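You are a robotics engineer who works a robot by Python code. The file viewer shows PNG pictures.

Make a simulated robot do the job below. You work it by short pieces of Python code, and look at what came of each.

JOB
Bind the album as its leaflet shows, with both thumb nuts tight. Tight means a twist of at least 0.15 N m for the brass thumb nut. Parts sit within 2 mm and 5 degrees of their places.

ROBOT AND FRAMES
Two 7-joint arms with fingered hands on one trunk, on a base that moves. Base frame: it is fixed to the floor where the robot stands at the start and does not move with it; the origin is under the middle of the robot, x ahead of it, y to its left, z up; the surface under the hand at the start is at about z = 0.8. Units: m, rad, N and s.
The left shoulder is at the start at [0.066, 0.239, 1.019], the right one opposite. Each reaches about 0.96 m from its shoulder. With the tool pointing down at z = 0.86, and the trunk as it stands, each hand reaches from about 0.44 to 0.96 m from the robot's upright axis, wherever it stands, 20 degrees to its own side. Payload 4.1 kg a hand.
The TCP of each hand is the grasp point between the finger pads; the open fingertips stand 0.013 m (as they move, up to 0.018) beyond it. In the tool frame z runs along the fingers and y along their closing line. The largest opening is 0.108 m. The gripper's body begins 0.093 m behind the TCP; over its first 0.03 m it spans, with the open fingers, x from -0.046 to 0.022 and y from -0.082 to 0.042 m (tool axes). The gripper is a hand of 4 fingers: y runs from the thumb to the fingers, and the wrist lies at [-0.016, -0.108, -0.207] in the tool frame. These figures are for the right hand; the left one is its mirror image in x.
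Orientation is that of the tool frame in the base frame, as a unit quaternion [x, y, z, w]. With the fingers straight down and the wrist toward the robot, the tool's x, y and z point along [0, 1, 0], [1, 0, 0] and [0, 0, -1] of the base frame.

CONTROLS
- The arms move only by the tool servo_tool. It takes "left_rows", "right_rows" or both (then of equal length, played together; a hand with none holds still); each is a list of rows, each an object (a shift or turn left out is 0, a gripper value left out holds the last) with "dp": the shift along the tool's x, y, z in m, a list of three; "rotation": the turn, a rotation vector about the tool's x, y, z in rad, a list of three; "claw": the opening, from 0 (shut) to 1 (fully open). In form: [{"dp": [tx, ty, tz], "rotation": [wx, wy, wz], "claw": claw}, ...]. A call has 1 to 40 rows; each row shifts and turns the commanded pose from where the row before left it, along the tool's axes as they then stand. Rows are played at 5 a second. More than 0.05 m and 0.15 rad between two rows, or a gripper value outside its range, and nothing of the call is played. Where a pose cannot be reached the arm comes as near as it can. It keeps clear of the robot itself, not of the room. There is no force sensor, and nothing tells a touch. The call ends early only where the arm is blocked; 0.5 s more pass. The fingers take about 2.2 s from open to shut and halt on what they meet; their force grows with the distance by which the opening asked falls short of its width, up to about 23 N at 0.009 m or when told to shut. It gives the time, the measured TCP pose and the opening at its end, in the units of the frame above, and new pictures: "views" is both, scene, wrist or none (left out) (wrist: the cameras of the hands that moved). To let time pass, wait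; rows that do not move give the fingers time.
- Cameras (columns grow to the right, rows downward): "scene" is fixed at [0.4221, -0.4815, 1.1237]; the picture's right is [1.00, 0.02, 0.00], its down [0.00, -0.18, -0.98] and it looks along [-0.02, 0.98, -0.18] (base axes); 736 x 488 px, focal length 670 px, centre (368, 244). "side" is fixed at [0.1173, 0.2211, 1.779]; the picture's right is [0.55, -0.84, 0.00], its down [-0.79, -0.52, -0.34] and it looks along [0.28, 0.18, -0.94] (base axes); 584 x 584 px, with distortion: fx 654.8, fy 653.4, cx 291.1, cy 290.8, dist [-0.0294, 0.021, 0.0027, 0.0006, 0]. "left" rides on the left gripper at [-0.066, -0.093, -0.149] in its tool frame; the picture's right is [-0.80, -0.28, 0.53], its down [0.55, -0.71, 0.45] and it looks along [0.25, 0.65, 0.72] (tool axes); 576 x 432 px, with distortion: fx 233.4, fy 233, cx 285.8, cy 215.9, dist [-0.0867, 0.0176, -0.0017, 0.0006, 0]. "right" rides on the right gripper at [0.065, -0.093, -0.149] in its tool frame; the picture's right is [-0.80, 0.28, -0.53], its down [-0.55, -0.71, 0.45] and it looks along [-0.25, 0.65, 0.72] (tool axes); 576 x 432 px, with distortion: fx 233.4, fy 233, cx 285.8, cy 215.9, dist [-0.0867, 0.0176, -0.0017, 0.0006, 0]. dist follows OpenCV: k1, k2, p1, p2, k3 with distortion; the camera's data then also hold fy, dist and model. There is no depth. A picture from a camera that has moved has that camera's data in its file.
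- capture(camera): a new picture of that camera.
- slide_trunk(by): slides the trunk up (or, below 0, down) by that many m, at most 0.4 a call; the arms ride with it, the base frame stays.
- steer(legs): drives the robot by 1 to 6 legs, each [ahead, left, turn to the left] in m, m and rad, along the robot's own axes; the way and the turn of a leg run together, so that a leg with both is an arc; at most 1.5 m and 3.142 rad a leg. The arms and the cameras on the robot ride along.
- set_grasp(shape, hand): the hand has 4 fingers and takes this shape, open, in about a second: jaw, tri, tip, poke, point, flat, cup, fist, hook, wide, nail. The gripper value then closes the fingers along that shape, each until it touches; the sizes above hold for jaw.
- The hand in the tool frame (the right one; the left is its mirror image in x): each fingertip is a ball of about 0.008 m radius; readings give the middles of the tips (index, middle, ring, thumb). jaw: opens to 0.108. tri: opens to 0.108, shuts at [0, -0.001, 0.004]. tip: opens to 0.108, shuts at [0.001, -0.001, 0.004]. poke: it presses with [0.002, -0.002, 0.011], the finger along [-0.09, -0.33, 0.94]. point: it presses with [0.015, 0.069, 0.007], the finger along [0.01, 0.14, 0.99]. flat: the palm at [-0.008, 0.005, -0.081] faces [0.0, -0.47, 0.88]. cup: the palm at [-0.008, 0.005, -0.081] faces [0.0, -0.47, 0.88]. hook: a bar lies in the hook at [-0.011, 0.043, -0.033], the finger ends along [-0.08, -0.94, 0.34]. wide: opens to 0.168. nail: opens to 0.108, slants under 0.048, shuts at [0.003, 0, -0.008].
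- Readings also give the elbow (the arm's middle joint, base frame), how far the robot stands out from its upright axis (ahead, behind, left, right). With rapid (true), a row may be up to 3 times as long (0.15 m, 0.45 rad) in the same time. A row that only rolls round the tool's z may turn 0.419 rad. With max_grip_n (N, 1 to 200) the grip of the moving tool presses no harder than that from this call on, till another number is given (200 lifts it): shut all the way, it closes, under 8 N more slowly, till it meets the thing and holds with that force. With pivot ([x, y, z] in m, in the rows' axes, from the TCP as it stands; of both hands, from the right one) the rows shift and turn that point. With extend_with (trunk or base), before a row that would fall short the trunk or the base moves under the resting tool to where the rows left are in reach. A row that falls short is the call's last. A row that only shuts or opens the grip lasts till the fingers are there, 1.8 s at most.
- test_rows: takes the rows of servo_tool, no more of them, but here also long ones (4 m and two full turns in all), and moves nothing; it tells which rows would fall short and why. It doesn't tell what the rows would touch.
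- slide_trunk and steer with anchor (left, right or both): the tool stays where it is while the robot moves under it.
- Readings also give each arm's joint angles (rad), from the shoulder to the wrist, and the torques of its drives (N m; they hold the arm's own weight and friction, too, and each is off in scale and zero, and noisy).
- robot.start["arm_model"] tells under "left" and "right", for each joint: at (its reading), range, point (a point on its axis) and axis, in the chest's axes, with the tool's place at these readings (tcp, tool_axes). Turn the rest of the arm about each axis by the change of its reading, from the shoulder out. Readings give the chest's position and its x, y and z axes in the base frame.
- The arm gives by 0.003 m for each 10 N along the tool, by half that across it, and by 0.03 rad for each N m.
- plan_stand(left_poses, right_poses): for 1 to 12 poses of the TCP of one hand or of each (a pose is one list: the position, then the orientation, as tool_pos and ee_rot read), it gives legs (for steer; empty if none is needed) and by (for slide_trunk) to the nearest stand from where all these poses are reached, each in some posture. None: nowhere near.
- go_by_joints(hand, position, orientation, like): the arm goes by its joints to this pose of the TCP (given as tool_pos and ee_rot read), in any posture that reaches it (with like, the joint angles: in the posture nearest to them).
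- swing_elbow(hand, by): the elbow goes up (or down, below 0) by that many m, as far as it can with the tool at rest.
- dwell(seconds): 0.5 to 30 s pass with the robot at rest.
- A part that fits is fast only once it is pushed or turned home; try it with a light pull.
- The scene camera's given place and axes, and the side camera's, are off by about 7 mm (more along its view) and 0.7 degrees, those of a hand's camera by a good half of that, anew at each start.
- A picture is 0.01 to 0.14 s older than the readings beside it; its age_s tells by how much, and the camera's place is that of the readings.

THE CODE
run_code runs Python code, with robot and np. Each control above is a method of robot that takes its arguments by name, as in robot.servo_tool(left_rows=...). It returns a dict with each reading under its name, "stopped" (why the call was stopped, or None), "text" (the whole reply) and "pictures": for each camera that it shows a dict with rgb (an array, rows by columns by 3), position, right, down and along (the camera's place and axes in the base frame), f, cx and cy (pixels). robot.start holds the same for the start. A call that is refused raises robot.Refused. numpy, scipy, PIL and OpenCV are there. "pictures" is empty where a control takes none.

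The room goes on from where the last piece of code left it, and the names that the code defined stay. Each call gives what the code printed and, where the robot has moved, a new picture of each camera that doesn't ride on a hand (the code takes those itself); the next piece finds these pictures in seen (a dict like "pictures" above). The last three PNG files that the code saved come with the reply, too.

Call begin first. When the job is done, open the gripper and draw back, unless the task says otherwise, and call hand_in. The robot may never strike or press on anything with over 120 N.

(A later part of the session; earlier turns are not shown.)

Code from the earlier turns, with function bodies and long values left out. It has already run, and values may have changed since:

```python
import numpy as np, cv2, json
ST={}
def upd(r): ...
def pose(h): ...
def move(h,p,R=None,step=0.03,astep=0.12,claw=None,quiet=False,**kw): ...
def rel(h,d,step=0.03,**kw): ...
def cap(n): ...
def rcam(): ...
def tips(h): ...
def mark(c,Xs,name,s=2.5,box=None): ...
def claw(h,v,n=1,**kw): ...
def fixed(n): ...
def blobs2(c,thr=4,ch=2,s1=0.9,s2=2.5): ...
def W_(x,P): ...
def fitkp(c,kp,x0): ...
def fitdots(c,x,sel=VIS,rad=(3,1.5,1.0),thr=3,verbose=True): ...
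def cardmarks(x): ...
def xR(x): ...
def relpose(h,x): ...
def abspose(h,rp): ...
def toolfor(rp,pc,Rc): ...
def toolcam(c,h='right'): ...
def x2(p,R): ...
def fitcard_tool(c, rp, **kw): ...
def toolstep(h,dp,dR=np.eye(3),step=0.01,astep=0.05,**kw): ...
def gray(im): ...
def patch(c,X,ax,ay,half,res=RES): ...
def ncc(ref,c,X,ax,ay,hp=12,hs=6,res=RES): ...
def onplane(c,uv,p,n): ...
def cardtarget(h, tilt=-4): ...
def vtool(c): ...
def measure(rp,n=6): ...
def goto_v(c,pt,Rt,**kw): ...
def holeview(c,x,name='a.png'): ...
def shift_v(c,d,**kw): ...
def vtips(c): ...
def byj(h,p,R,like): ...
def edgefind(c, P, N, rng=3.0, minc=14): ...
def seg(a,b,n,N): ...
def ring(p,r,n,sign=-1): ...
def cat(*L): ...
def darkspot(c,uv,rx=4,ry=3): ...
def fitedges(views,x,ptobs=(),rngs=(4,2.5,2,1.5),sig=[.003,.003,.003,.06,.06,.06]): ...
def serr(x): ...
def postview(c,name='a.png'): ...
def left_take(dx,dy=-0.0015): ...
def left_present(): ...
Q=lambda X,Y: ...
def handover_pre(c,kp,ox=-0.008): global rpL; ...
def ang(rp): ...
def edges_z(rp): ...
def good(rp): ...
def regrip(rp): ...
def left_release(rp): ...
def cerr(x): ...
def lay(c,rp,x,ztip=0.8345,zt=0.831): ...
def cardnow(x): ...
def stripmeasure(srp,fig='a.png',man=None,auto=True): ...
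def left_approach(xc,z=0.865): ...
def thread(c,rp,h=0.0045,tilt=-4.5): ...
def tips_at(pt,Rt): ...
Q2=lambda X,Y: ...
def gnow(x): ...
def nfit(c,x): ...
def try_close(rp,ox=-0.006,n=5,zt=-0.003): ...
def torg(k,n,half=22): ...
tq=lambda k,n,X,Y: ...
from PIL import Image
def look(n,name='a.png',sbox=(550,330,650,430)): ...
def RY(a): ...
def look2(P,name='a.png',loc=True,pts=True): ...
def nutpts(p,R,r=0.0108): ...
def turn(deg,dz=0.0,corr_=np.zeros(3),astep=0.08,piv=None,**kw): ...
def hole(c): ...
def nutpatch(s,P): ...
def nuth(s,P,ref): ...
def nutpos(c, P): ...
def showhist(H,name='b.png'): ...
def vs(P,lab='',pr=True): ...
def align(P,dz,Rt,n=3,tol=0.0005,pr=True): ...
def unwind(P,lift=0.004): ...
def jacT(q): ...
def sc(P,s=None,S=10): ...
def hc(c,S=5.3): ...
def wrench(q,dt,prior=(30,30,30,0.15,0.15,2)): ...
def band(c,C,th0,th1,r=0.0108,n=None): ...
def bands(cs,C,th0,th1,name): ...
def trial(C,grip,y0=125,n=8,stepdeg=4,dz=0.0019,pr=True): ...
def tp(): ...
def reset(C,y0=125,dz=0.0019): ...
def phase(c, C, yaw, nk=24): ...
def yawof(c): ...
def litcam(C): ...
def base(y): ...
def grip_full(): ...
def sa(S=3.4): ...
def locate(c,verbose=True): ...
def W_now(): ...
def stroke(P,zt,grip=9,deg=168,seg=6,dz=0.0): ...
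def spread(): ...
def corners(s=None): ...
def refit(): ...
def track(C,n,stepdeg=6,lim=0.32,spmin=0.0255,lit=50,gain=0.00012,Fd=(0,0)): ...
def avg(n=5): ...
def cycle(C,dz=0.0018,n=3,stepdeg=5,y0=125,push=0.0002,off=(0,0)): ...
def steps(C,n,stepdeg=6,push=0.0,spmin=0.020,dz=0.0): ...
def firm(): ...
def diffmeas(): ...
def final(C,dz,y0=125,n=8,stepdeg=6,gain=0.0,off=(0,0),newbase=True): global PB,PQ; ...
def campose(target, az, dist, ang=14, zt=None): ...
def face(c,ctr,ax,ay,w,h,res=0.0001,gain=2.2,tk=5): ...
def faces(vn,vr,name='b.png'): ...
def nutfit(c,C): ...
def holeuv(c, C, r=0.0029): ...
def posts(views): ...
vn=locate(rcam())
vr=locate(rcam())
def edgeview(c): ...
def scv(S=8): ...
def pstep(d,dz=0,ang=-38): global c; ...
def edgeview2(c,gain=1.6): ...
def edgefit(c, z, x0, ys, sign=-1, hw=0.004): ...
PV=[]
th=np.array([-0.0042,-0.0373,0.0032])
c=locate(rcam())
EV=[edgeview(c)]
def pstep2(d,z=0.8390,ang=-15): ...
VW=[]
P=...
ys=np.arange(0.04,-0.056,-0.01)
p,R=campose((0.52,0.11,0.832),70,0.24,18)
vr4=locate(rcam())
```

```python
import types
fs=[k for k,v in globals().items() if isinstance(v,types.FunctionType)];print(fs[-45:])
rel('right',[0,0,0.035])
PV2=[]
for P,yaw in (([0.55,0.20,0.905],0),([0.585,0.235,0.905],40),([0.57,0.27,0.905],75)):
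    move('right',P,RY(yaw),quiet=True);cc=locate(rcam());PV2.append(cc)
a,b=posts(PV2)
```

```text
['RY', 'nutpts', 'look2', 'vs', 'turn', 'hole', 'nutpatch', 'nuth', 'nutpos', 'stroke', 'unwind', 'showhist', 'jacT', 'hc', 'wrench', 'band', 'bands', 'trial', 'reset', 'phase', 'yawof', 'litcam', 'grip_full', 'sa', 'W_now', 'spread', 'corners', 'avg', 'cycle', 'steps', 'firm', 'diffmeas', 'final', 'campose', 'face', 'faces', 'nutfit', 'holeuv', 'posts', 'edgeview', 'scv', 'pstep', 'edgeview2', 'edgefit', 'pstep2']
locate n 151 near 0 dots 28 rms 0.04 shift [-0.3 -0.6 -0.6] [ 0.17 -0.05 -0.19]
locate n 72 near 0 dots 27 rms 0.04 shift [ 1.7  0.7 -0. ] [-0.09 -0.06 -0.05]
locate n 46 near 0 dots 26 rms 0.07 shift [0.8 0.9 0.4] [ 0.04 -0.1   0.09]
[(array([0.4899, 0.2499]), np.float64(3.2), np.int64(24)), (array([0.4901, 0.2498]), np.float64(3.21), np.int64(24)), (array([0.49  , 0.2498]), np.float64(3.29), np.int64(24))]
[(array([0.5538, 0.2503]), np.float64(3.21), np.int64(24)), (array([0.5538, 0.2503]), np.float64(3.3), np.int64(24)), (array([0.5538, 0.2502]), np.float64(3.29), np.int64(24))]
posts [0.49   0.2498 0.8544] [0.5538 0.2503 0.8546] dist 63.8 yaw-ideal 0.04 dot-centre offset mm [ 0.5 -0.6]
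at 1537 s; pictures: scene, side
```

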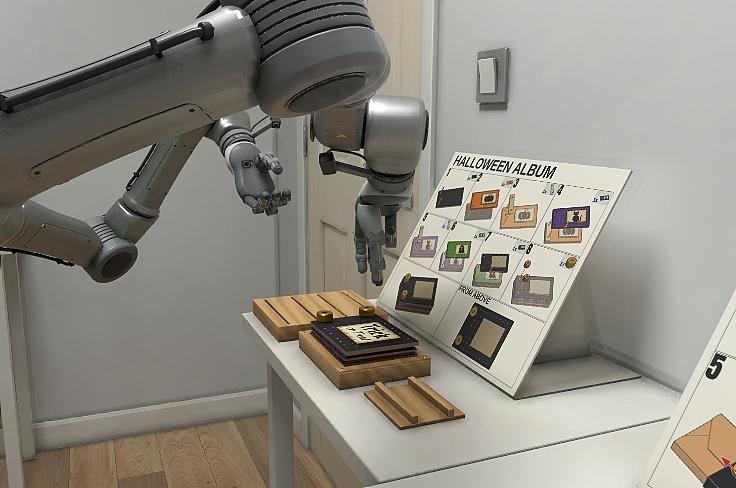

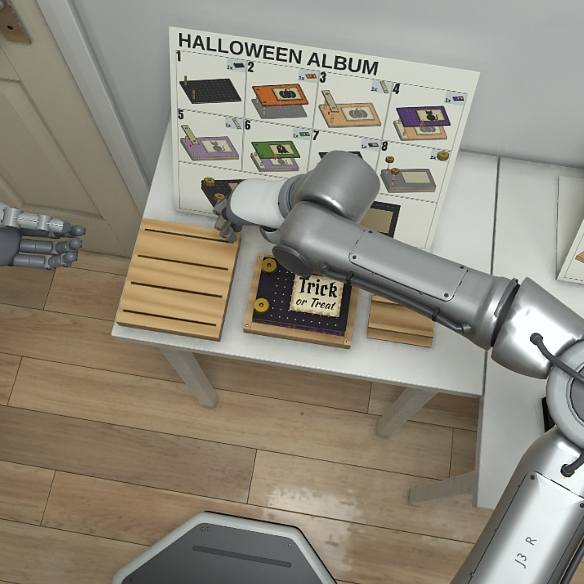

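```python
move('right',[0.50,0.16,0.92],RY(20),quiet=True)
p,R=vn['tool'];move('right',p,R);vn2=locate(rcam())
from scipy.ndimage import gaussian_filter1d
def ph(c,C):
    d=c['position'][:2]-C[:2];a=np.degrees(np.arctan2(d[1],d[0]));a=round(a/15)*15
    return a,phase(c,C,a+242),band(c,C,a-60,a+60)
rows=[]
for A,B in ((vn,vn2),(vr,vr4),(PV[1],PV2[1]),(PV[2],PV2[2])):
    r=[]
    for C in (a,b):
        o=[ph(x,C) for x in (A,B)];print([q[:2] for q in o],end='  ');r.append(np.vstack([q[2] for q in o]))
    print();rows.append(np.hstack(r))
im=np.vstack(rows);Image.fromarray(np.clip(im*1.5,0,255).astype(np.uint8)).resize((im.shape[1]*3//2,im.shape[0]*3)).save('a.png')
```

```text
right at [0.4398 0.1007 0.9153] err mm [-0.2  1.4 -1.2] deg [-0.    0.26  0.41]
locate n 82 near 1 dots 30 rms 0.08 shift [-0.9 -0.7  0.2] [ 0.04 -0.13  0.04]
[(-150, (np.float64(-1.7), np.float64(0.061))), (-150, (np.float64(-0.0), np.float64(0.068)))]  [(-165, (np.float64(-0.3), np.float64(0.037))), (-165, (np.float64(0.2), np.float64(0.043)))]  
[(-90, (np.float64(6.3), np.float64(0.004))), (-90, (np.float64(4.2), np.float64(0.007)))]  [(-105, (np.float64(5.1), np.float64(0.002))), (-105, (np.float64(-7.0), np.float64(0.004)))]  
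[(-120, (np.float64(-1.4), np.float64(0.005))), (-120, (np.float64(-3.7), np.float64(0.023)))]  [(-165, (np.float64(3.2), np.float64(0.026))), (-165, (np.float64(1.8), np.float64(0.021)))]  
[(-90, (np.float64(3.4), np.float64(0.012))), (-90, (np.float64(5.0), np.float64(0.005)))]  [(-135, (np.float64(-2.3), np.float64(0.034))), (-150, (np.float64(-1.6), np.float64(0.036)))]
at 1541 s; pictures: scene, side, a.png
```

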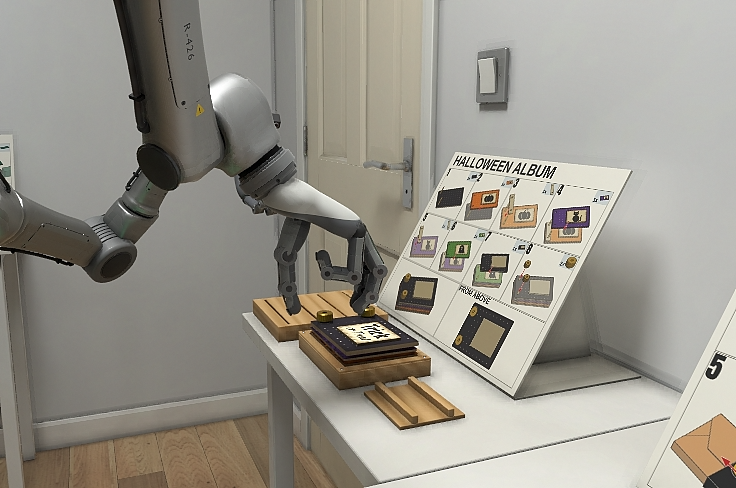

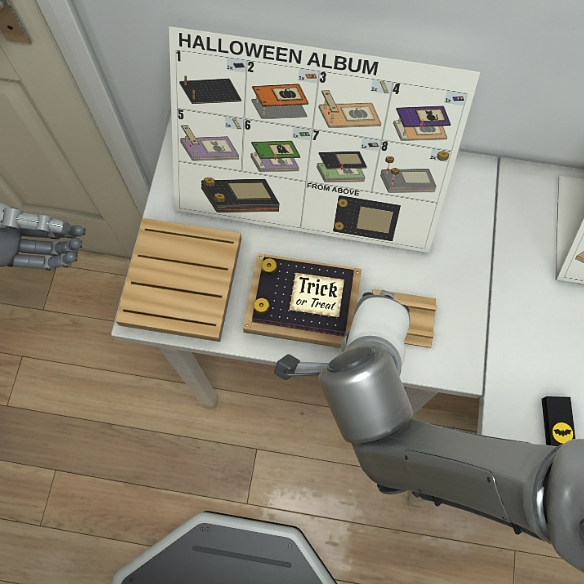

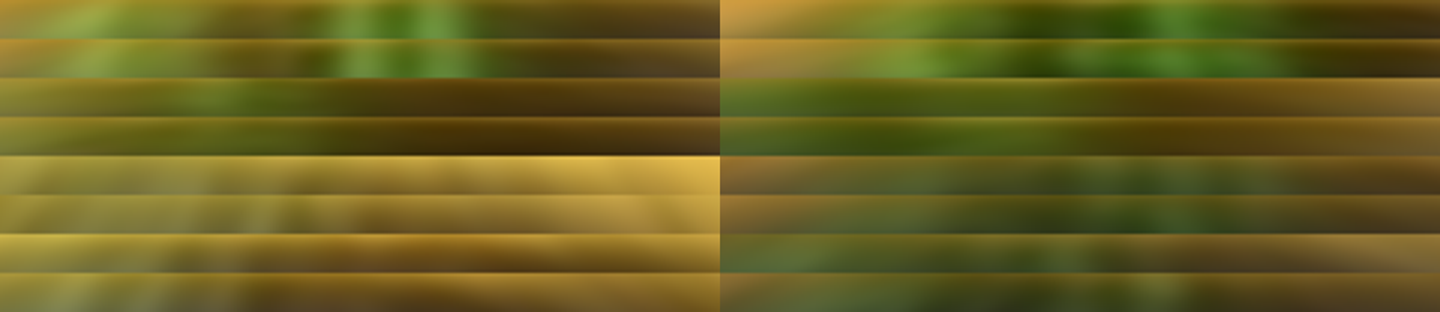

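```python
move('right',[0.445,0.04,1.0],RY(10))
claw('right',1.0,2);claw('left',1.0,2)
upd(robot.dwell(seconds=3))
print(corners(),pose('left')[0],pose('right')[0],ST['left_opening'],ST['right_opening'])
Image.fromarray(sa(9)).save('a.png')
s=cap('side');Image.fromarray(s['rgb']).crop((110,20,490,360)).resize((1330,1190),Image.BICUBIC).save('b.png')
```

```text
right at [0.4455 0.0381 0.9982] err mm [ 0.5 -1.9 -1.8] deg [ 0.07 -0.09 -0.56]
[(np.float64(1.7), np.float64(0.0)), (np.float64(3.1), np.float64(-0.2))] [0.4946 0.4935 1.0173] [0.4455 0.0382 0.9982] 0.104 0.1048
at 1550 s; pictures: scene, side, a.png, b.png
```

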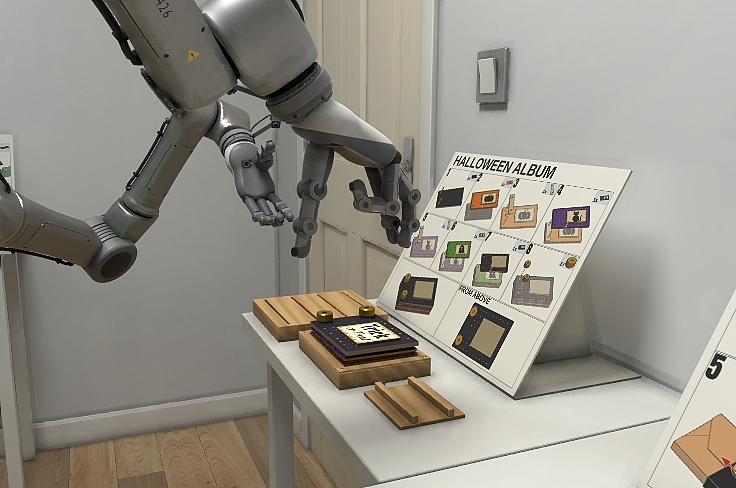

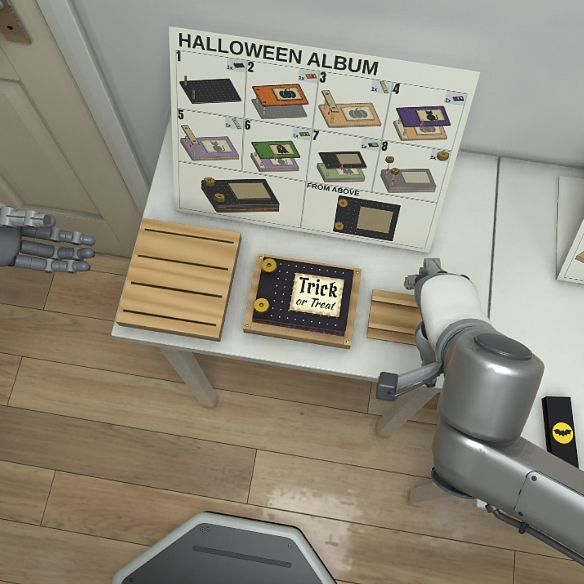

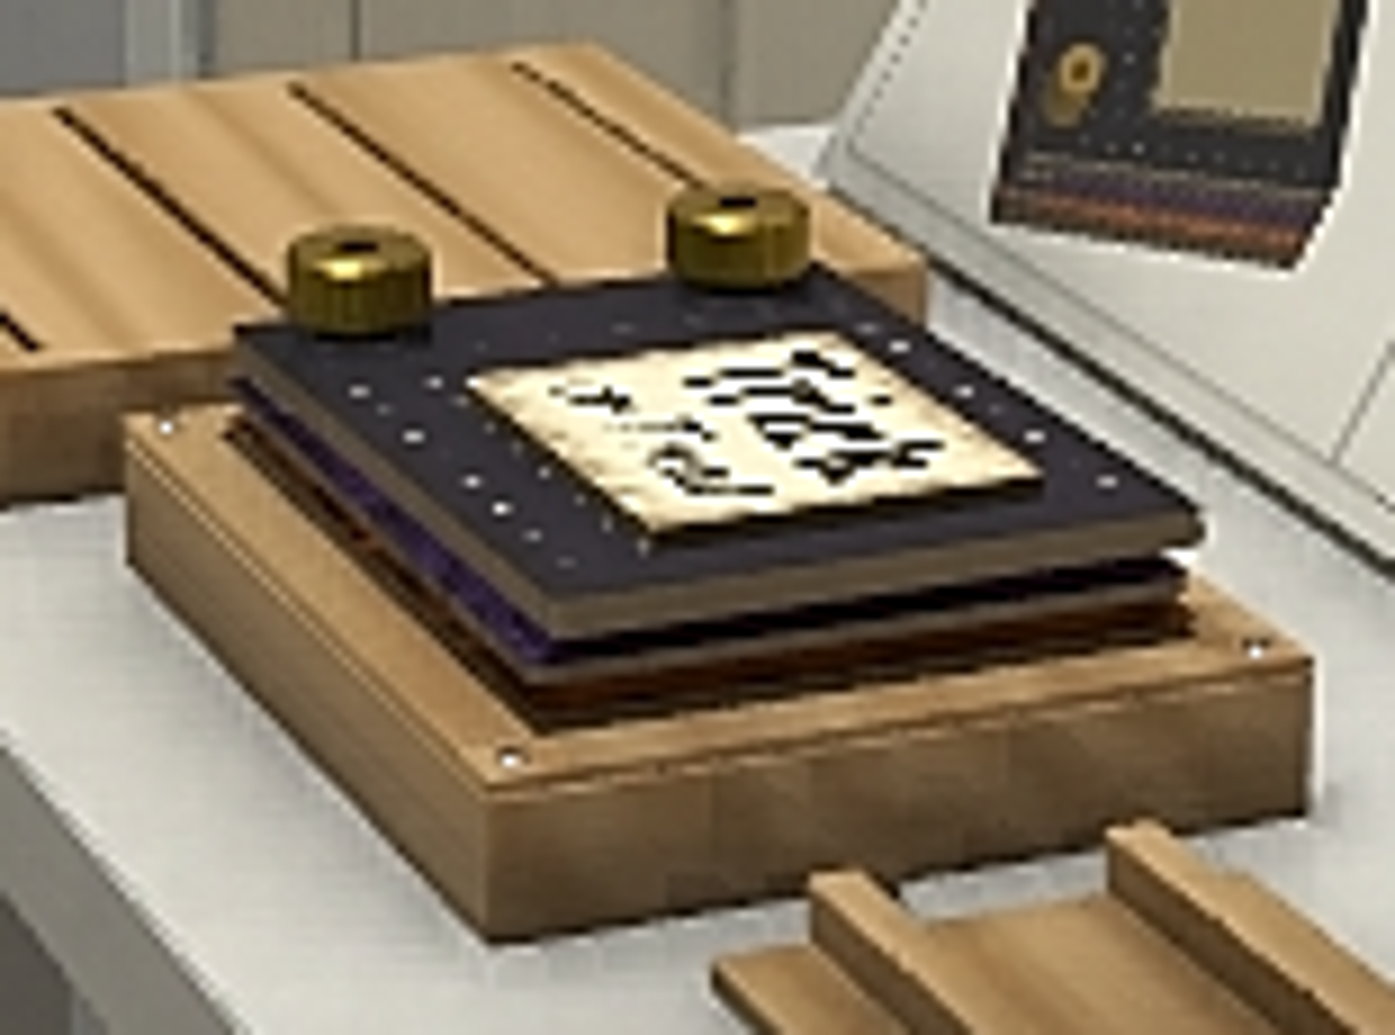

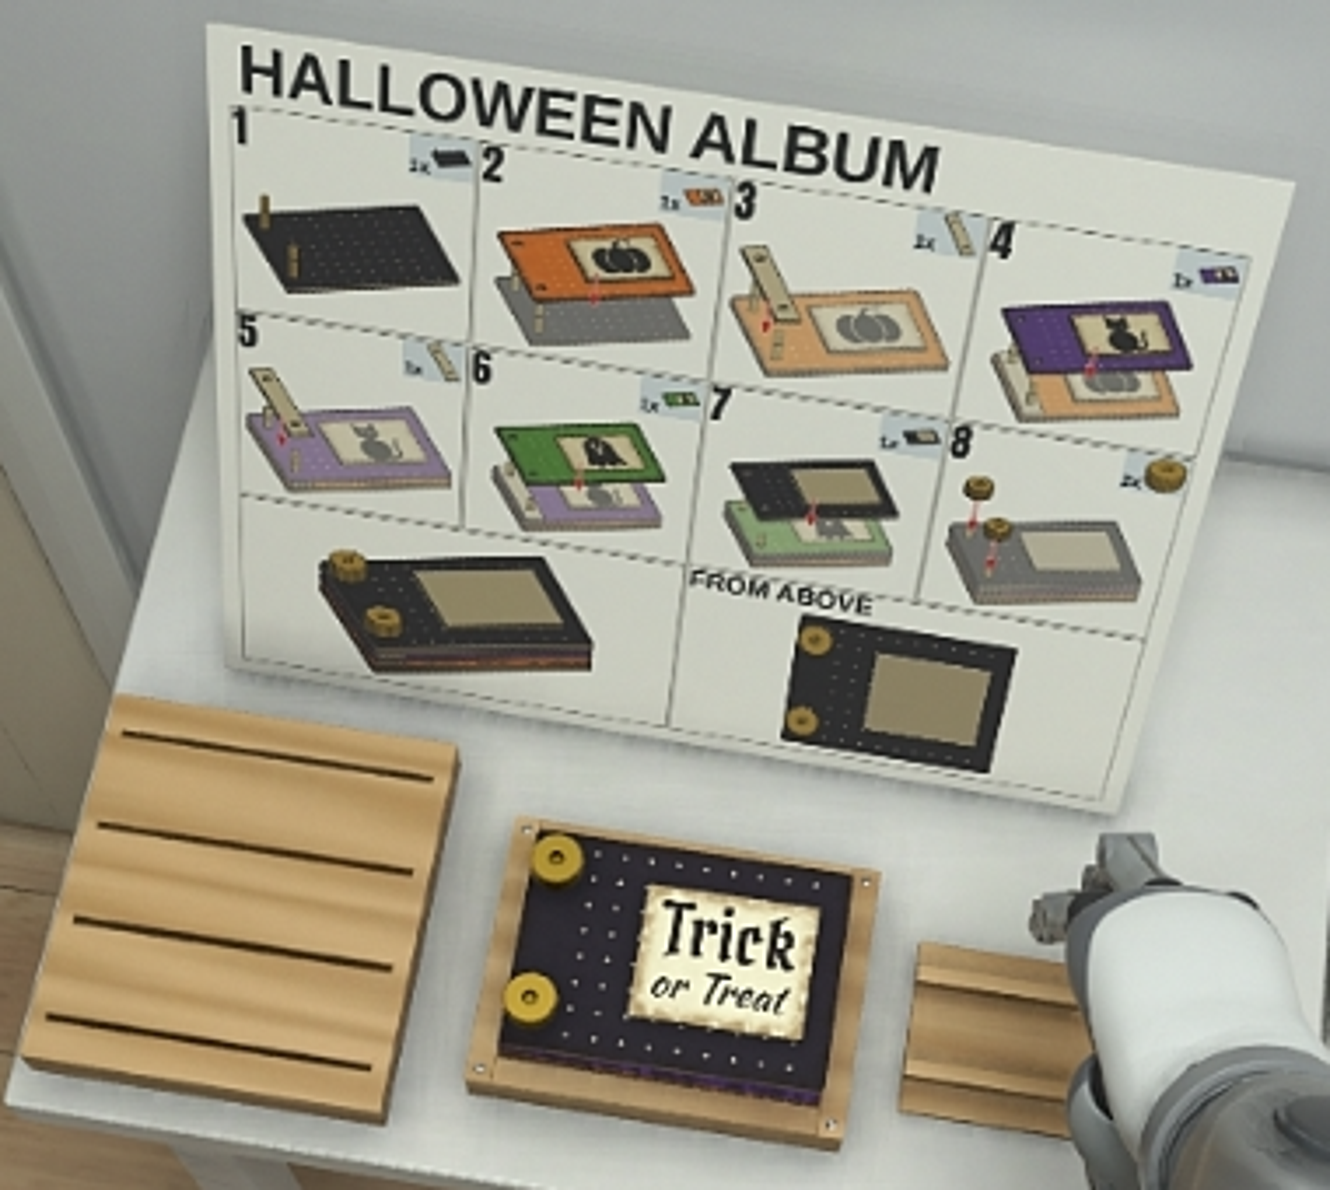

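Request:
hand_in()

```text
Handed in.
```

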